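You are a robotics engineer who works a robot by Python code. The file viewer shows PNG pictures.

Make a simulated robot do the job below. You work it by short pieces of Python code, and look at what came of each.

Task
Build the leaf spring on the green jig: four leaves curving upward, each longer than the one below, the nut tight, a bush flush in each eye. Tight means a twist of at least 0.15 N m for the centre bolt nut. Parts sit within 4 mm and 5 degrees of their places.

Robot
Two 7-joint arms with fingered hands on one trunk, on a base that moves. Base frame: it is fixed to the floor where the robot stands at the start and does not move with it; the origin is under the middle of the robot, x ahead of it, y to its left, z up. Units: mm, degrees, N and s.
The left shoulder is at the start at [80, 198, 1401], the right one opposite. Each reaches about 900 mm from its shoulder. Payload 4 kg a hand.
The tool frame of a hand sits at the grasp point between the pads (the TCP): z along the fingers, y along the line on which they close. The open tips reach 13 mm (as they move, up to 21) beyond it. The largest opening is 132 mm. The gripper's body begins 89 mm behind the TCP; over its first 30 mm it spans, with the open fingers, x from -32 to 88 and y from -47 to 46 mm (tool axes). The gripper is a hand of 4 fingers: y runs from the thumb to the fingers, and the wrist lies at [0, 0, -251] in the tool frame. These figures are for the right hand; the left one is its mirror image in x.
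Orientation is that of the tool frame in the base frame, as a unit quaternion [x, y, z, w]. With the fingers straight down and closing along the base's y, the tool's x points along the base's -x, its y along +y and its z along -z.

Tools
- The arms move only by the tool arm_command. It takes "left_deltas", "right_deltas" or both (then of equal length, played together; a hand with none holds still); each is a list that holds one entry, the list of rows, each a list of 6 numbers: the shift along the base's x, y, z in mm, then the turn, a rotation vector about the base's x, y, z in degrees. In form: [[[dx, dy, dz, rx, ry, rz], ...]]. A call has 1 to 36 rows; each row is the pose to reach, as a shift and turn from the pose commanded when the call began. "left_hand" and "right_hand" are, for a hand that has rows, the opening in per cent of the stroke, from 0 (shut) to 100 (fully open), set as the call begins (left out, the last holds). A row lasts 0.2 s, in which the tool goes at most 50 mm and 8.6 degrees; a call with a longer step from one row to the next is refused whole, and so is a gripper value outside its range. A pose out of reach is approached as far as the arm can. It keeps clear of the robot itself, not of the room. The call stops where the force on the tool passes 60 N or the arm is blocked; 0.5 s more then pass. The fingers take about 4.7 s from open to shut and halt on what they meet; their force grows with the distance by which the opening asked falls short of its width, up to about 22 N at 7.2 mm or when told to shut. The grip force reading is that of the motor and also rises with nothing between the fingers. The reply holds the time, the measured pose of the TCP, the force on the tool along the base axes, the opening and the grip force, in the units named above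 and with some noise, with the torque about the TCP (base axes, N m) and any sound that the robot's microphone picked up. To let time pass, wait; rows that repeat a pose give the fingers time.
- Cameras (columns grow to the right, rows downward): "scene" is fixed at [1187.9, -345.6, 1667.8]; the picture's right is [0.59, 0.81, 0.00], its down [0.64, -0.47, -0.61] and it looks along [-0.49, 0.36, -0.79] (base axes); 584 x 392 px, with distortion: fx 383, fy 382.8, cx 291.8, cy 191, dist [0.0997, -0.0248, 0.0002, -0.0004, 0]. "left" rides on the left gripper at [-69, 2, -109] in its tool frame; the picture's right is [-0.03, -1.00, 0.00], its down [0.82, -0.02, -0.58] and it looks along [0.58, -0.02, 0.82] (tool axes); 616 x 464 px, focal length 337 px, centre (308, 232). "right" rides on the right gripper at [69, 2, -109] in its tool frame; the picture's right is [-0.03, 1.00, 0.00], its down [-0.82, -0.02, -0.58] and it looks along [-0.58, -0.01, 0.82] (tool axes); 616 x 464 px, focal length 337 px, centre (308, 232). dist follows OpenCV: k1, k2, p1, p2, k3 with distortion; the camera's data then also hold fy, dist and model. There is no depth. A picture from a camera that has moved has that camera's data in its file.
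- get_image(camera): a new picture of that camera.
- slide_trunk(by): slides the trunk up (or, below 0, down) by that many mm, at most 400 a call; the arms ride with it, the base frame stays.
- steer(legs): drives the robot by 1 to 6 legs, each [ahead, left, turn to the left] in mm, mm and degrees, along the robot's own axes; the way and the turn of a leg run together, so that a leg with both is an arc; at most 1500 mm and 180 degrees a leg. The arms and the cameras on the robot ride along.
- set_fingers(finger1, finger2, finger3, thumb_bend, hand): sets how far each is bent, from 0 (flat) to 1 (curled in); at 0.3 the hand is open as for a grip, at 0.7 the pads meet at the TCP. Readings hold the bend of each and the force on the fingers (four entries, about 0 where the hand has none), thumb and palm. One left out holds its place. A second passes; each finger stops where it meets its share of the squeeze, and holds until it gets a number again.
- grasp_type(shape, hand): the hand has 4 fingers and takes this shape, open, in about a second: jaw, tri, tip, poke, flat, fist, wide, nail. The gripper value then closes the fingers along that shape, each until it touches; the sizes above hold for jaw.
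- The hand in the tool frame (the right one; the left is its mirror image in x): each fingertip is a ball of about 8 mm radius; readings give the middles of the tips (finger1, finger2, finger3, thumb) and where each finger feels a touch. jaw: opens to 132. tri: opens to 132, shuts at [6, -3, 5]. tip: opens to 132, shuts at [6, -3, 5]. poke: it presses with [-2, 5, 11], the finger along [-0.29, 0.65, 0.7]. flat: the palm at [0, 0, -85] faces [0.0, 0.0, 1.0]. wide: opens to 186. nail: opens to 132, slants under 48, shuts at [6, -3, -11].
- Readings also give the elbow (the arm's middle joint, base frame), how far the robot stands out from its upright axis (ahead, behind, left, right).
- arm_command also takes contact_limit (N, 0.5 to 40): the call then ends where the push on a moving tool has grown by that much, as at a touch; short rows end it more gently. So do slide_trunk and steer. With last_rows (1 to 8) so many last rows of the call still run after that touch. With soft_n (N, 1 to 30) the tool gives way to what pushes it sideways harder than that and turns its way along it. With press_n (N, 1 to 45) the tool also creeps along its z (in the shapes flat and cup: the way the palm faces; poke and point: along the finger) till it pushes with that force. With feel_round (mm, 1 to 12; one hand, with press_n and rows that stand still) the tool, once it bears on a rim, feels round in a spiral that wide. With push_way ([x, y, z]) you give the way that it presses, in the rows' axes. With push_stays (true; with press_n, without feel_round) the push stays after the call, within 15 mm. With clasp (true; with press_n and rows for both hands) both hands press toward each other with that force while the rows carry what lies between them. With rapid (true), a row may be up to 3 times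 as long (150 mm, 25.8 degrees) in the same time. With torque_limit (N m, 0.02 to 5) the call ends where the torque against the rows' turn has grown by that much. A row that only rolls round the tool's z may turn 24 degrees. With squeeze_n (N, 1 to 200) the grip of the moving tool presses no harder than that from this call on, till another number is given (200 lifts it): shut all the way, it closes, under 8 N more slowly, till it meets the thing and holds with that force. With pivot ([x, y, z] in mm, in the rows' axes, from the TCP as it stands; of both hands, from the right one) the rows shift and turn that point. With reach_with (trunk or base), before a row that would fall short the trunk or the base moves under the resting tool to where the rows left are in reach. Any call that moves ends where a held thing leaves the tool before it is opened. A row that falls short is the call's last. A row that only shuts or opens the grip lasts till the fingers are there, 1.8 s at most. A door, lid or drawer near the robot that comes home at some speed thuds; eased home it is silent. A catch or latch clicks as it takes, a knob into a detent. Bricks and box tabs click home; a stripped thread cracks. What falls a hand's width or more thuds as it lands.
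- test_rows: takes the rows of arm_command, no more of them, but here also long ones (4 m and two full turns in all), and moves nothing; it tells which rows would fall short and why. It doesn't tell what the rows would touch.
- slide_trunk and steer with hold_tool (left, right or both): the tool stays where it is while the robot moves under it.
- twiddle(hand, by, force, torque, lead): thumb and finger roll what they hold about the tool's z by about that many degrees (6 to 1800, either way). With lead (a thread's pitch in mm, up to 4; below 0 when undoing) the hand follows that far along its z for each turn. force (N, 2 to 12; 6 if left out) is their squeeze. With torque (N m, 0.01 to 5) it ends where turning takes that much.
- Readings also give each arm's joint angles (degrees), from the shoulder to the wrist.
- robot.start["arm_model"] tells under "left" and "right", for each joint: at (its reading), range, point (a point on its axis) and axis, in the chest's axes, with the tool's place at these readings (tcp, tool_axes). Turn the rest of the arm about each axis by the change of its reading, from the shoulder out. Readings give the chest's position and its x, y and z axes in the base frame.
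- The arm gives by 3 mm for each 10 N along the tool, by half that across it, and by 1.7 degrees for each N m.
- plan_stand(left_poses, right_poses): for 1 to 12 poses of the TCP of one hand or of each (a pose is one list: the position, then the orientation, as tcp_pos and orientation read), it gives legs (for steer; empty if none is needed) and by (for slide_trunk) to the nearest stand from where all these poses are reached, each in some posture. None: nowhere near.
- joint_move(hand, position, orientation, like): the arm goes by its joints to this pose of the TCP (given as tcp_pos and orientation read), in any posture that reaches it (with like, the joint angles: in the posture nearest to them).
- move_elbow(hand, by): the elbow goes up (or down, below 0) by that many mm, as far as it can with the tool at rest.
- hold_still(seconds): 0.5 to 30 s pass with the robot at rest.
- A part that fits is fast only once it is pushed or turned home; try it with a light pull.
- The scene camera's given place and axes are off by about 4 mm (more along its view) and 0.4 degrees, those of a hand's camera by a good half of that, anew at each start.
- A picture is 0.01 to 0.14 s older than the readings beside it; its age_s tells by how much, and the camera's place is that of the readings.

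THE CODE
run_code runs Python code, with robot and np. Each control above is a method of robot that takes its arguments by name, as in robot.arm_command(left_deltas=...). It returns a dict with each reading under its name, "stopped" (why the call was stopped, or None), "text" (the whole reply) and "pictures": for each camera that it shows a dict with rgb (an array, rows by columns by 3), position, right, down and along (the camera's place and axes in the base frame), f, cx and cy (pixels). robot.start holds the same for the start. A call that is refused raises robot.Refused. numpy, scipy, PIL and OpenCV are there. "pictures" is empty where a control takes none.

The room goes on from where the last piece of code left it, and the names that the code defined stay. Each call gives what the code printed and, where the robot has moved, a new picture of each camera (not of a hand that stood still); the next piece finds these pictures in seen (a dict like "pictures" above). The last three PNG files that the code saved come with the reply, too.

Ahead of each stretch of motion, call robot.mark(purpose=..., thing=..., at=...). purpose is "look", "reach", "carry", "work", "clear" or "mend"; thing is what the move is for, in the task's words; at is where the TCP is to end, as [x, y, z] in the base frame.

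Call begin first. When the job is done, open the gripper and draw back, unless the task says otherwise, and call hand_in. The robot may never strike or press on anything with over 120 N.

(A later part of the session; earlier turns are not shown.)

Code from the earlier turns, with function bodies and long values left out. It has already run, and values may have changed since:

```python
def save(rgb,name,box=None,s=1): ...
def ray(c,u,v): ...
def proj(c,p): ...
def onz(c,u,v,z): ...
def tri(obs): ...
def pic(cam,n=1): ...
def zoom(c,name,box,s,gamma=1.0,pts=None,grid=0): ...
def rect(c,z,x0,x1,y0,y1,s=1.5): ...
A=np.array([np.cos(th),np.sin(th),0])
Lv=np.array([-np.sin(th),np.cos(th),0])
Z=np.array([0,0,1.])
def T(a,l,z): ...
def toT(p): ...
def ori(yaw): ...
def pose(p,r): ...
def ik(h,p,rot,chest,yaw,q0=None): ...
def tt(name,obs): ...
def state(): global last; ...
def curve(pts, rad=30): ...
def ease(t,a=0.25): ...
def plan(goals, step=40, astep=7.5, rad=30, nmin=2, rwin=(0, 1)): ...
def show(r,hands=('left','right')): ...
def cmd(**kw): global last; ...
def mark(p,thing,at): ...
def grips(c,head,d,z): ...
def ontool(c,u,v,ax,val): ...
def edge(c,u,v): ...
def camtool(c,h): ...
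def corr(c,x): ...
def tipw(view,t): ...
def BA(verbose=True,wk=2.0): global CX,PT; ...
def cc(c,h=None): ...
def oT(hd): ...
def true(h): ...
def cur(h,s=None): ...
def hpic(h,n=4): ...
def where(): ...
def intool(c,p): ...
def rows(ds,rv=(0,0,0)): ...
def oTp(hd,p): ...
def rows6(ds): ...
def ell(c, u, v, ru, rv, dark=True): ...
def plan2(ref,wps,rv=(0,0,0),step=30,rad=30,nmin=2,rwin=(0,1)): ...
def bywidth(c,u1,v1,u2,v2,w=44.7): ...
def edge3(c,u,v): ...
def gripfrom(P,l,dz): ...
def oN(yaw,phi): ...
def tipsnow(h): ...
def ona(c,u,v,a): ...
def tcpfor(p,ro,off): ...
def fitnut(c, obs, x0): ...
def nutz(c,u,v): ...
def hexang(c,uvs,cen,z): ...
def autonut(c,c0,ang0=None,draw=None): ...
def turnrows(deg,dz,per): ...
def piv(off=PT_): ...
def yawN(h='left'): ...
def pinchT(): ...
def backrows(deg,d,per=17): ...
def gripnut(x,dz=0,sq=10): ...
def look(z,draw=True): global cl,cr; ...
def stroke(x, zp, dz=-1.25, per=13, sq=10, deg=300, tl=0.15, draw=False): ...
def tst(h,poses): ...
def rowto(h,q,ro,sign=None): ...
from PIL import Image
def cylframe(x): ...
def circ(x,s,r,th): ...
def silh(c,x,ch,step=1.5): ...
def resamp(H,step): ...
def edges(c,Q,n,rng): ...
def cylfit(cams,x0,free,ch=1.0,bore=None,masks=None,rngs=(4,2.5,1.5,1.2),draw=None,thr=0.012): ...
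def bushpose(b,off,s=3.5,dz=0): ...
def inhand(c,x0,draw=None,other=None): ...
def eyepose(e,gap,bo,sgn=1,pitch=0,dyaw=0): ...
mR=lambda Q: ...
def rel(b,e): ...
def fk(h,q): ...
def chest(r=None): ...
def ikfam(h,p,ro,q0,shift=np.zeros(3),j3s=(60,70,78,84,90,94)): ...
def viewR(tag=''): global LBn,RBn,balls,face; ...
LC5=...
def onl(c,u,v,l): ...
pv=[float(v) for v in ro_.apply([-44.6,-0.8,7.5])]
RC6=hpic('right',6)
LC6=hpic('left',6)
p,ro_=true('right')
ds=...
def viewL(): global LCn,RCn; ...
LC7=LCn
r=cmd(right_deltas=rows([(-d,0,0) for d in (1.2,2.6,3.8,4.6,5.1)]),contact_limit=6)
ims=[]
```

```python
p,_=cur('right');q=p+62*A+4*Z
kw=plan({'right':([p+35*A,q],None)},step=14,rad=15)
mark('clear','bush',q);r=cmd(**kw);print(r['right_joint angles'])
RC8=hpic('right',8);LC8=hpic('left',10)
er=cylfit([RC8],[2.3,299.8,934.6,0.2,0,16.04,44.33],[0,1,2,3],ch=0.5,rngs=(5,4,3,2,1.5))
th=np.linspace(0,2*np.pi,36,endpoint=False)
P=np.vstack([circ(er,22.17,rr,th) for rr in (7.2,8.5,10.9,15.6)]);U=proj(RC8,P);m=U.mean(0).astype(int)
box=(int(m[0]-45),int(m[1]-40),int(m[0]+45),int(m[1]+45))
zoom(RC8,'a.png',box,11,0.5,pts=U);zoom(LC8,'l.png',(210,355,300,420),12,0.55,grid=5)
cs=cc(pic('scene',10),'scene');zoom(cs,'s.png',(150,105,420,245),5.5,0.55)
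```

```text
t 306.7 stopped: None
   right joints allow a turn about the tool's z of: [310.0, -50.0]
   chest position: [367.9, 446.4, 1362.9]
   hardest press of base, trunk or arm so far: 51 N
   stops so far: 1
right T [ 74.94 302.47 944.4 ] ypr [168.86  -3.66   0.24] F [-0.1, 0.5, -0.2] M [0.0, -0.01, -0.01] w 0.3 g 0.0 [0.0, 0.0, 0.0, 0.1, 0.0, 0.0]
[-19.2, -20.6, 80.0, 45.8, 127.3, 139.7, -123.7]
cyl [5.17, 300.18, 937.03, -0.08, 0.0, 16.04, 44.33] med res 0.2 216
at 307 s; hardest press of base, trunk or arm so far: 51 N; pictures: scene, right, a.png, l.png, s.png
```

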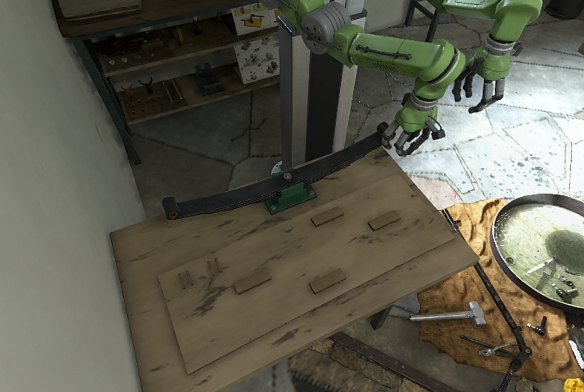

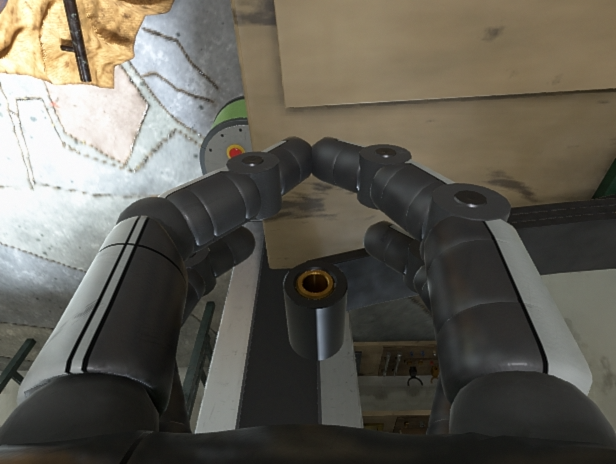

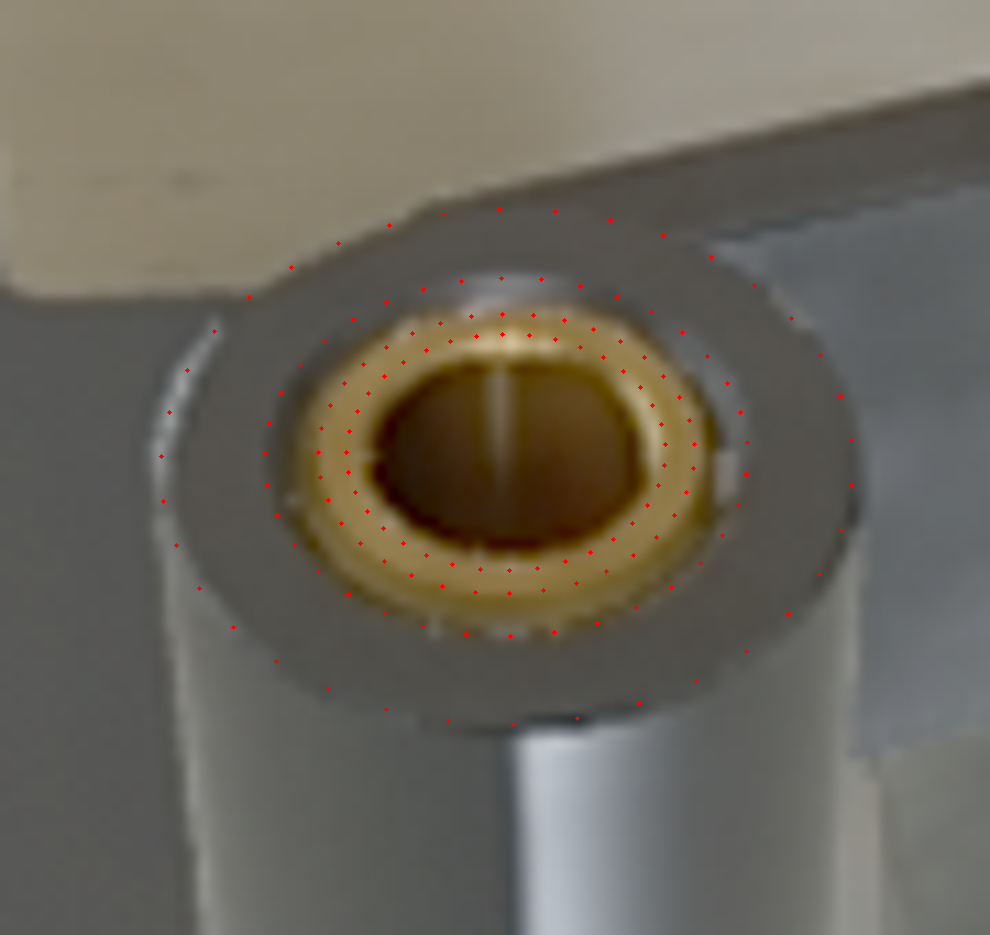

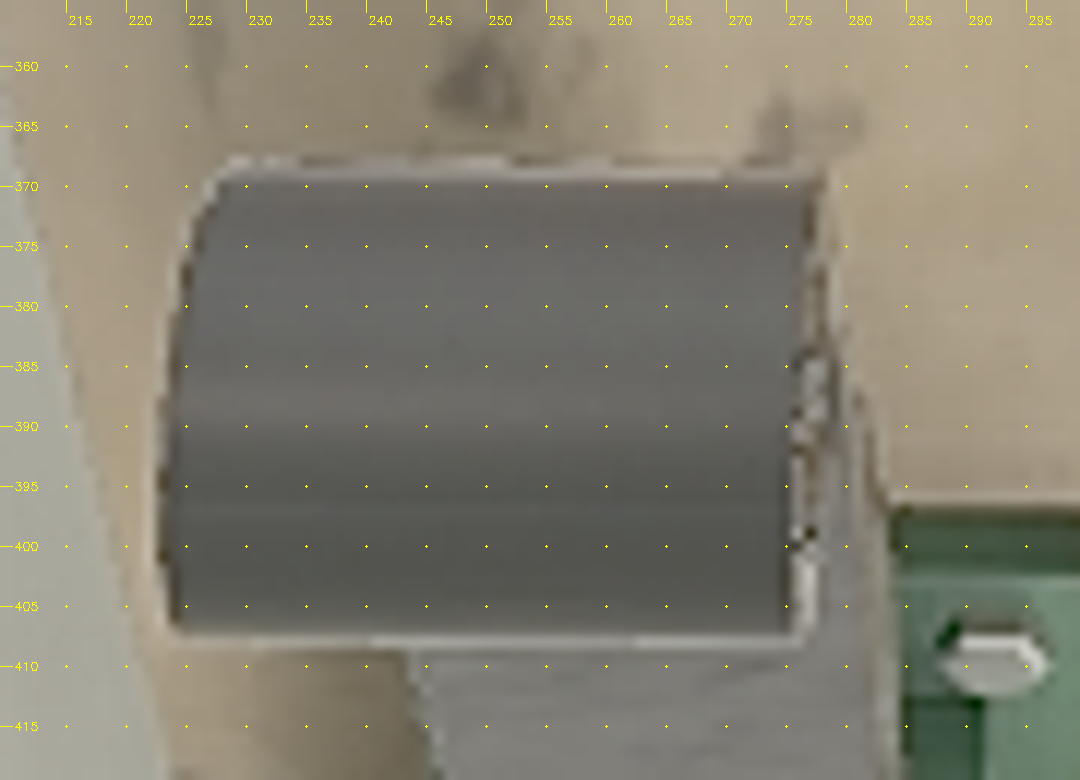

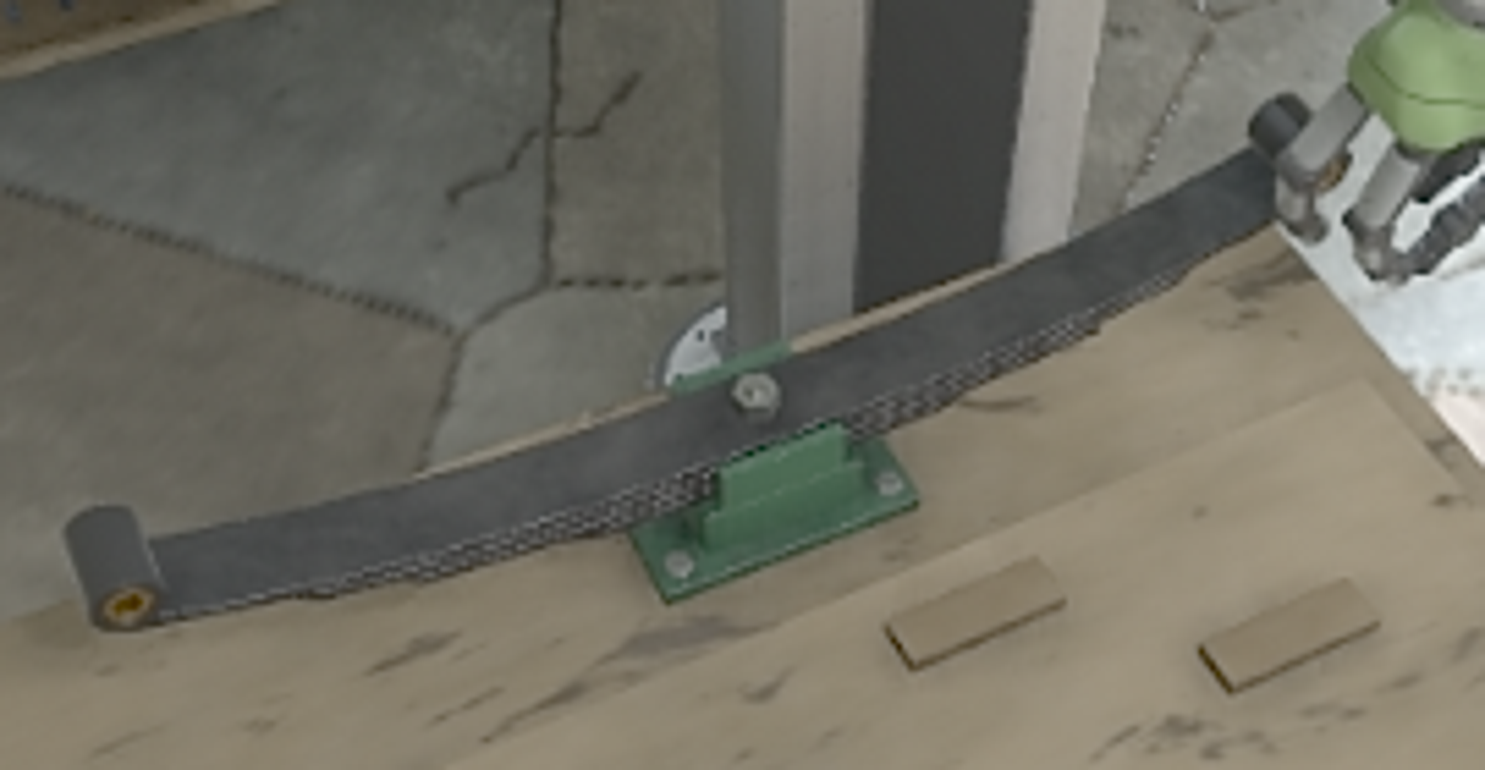

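```python
p,_=cur('right');q=p+35*A+60*Z
kw=plan({'right':([q],oN(0,0))},step=12)
t=robot.test_rows(**kw)['text'];print(t[:80])
if t.startswith('every'):
    mark('clear','bush',q);r=cmd(**kw,right_hand=55);print(r['right_joint angles'],r['right_fingertips'],r['left_width'])
cs=cc(pic('scene',12),'scene');zoom(cs,'s.png',(150,105,420,245),5.5,0.55)
zoom(cs,'t.png',(260,160,320,215),16,0.55,pts=proj(cs,[T(2.8,3.3,904),T(2.8,3.3,899)]))
```

```text
every row is in reach
right fingertips at the last pose, as now bent (base frame
t 308.7 stopped: None
   right joints allow a turn about the tool's z of: [310.0, -50.0]
   chest position: [368.0, 446.4, 1362.9]
   hardest press of base, trunk or arm so far: 51 N
   stops so far: 1
right T [ 111.25  300.99 1006.2 ] ypr [169.09  -0.22   0.14] F [0.4, 0.1, -0.2] M [0.04, 0.02, -0.04] w 71.9 g 0.0 [0.0, 0.0, 0.0, 0.0, 0.0, 0.1]
[-18.2, -14.7, 86.2, 39.8, 122.4, 144.8, -128.9] [[18.2, 43.6, 4.3], [-17.5, 44.5, 5.7], [-17.7, -44.4, 4.5], [19.5, -44.1, 5.1]] 37.5
at 309 s; hardest press of base, trunk or arm so far: 51 N; pictures: scene, right, s.png, t.png
```

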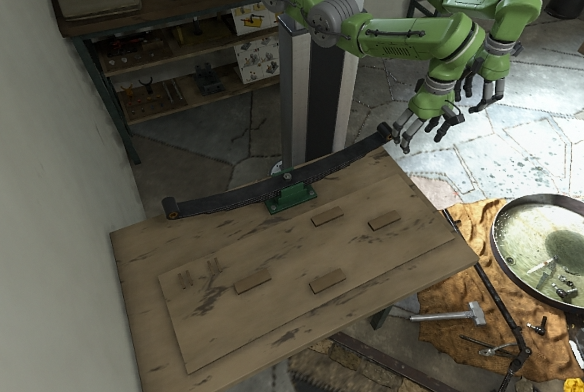

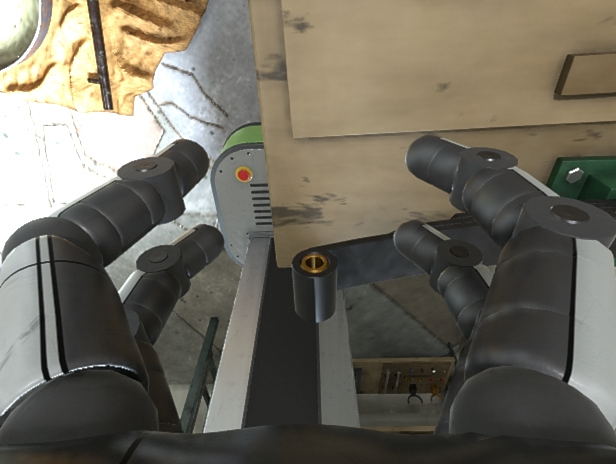

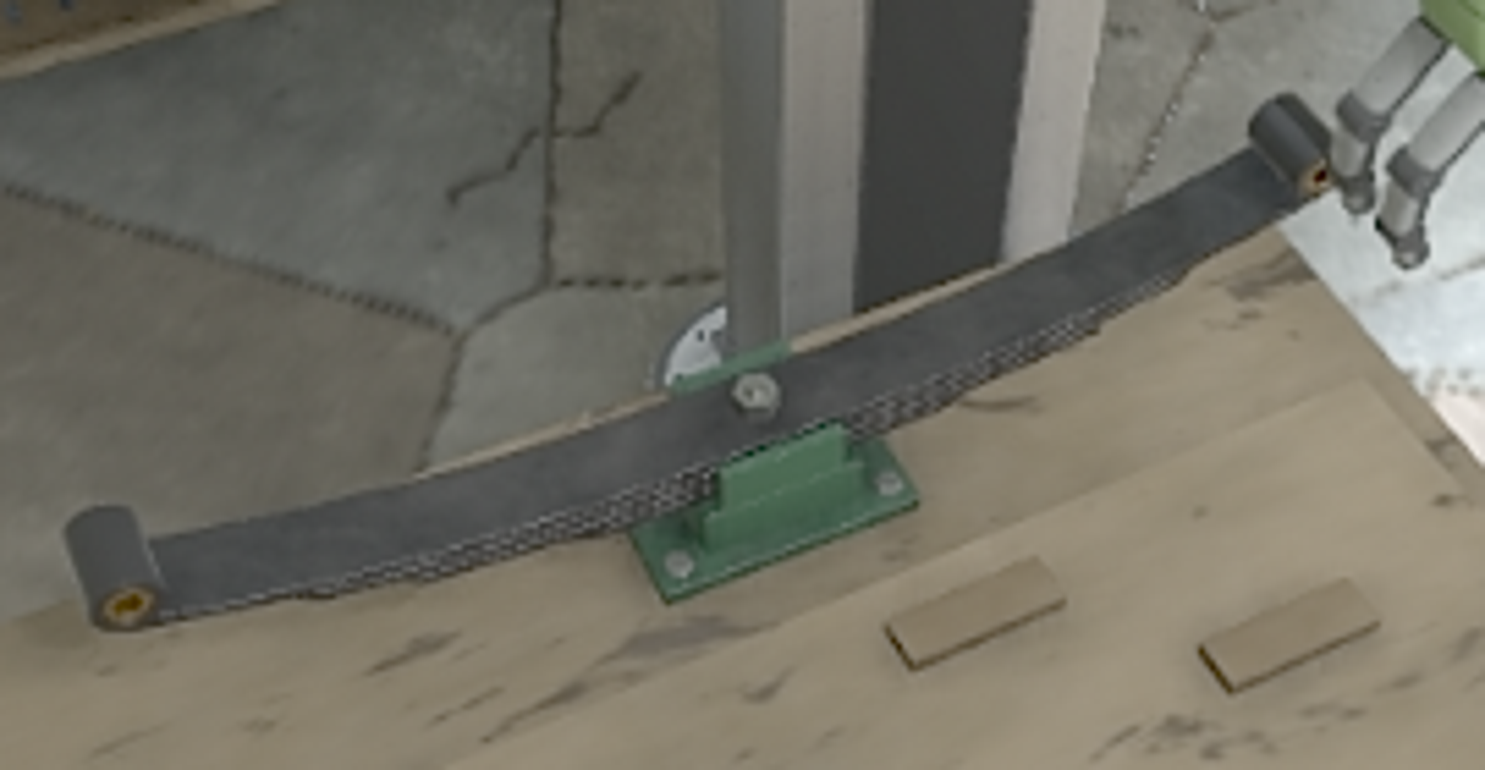

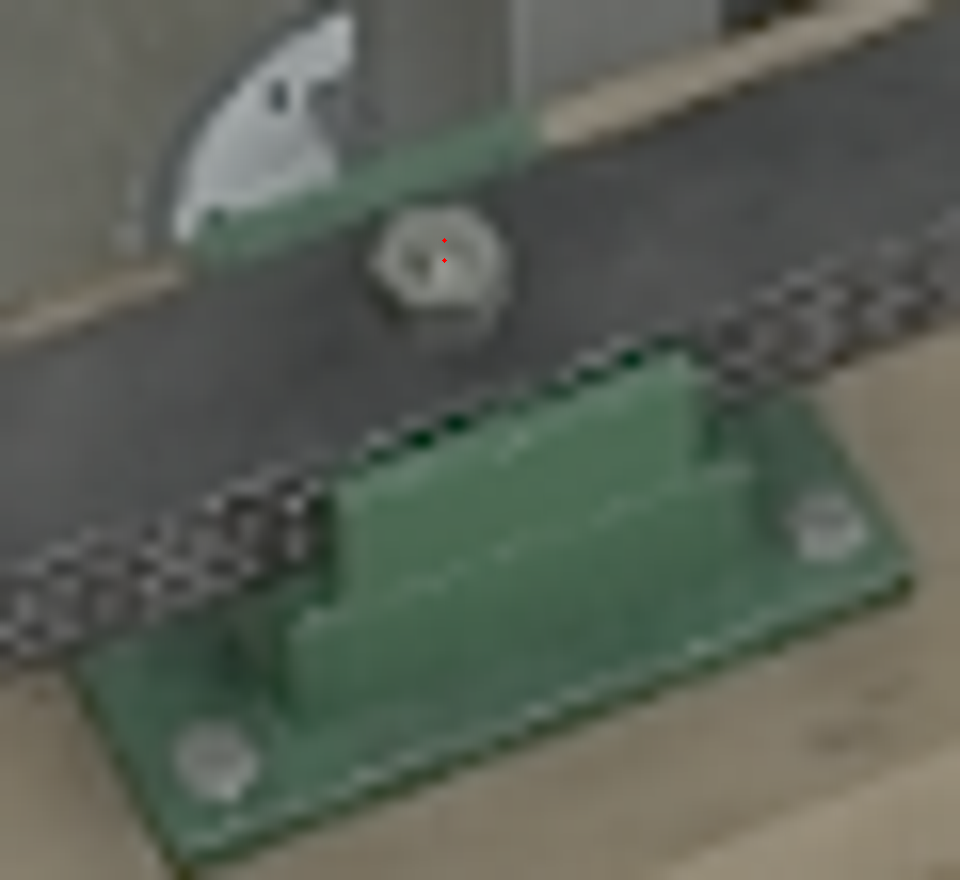

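Request:
hand_in()

```text
Handed in.
```

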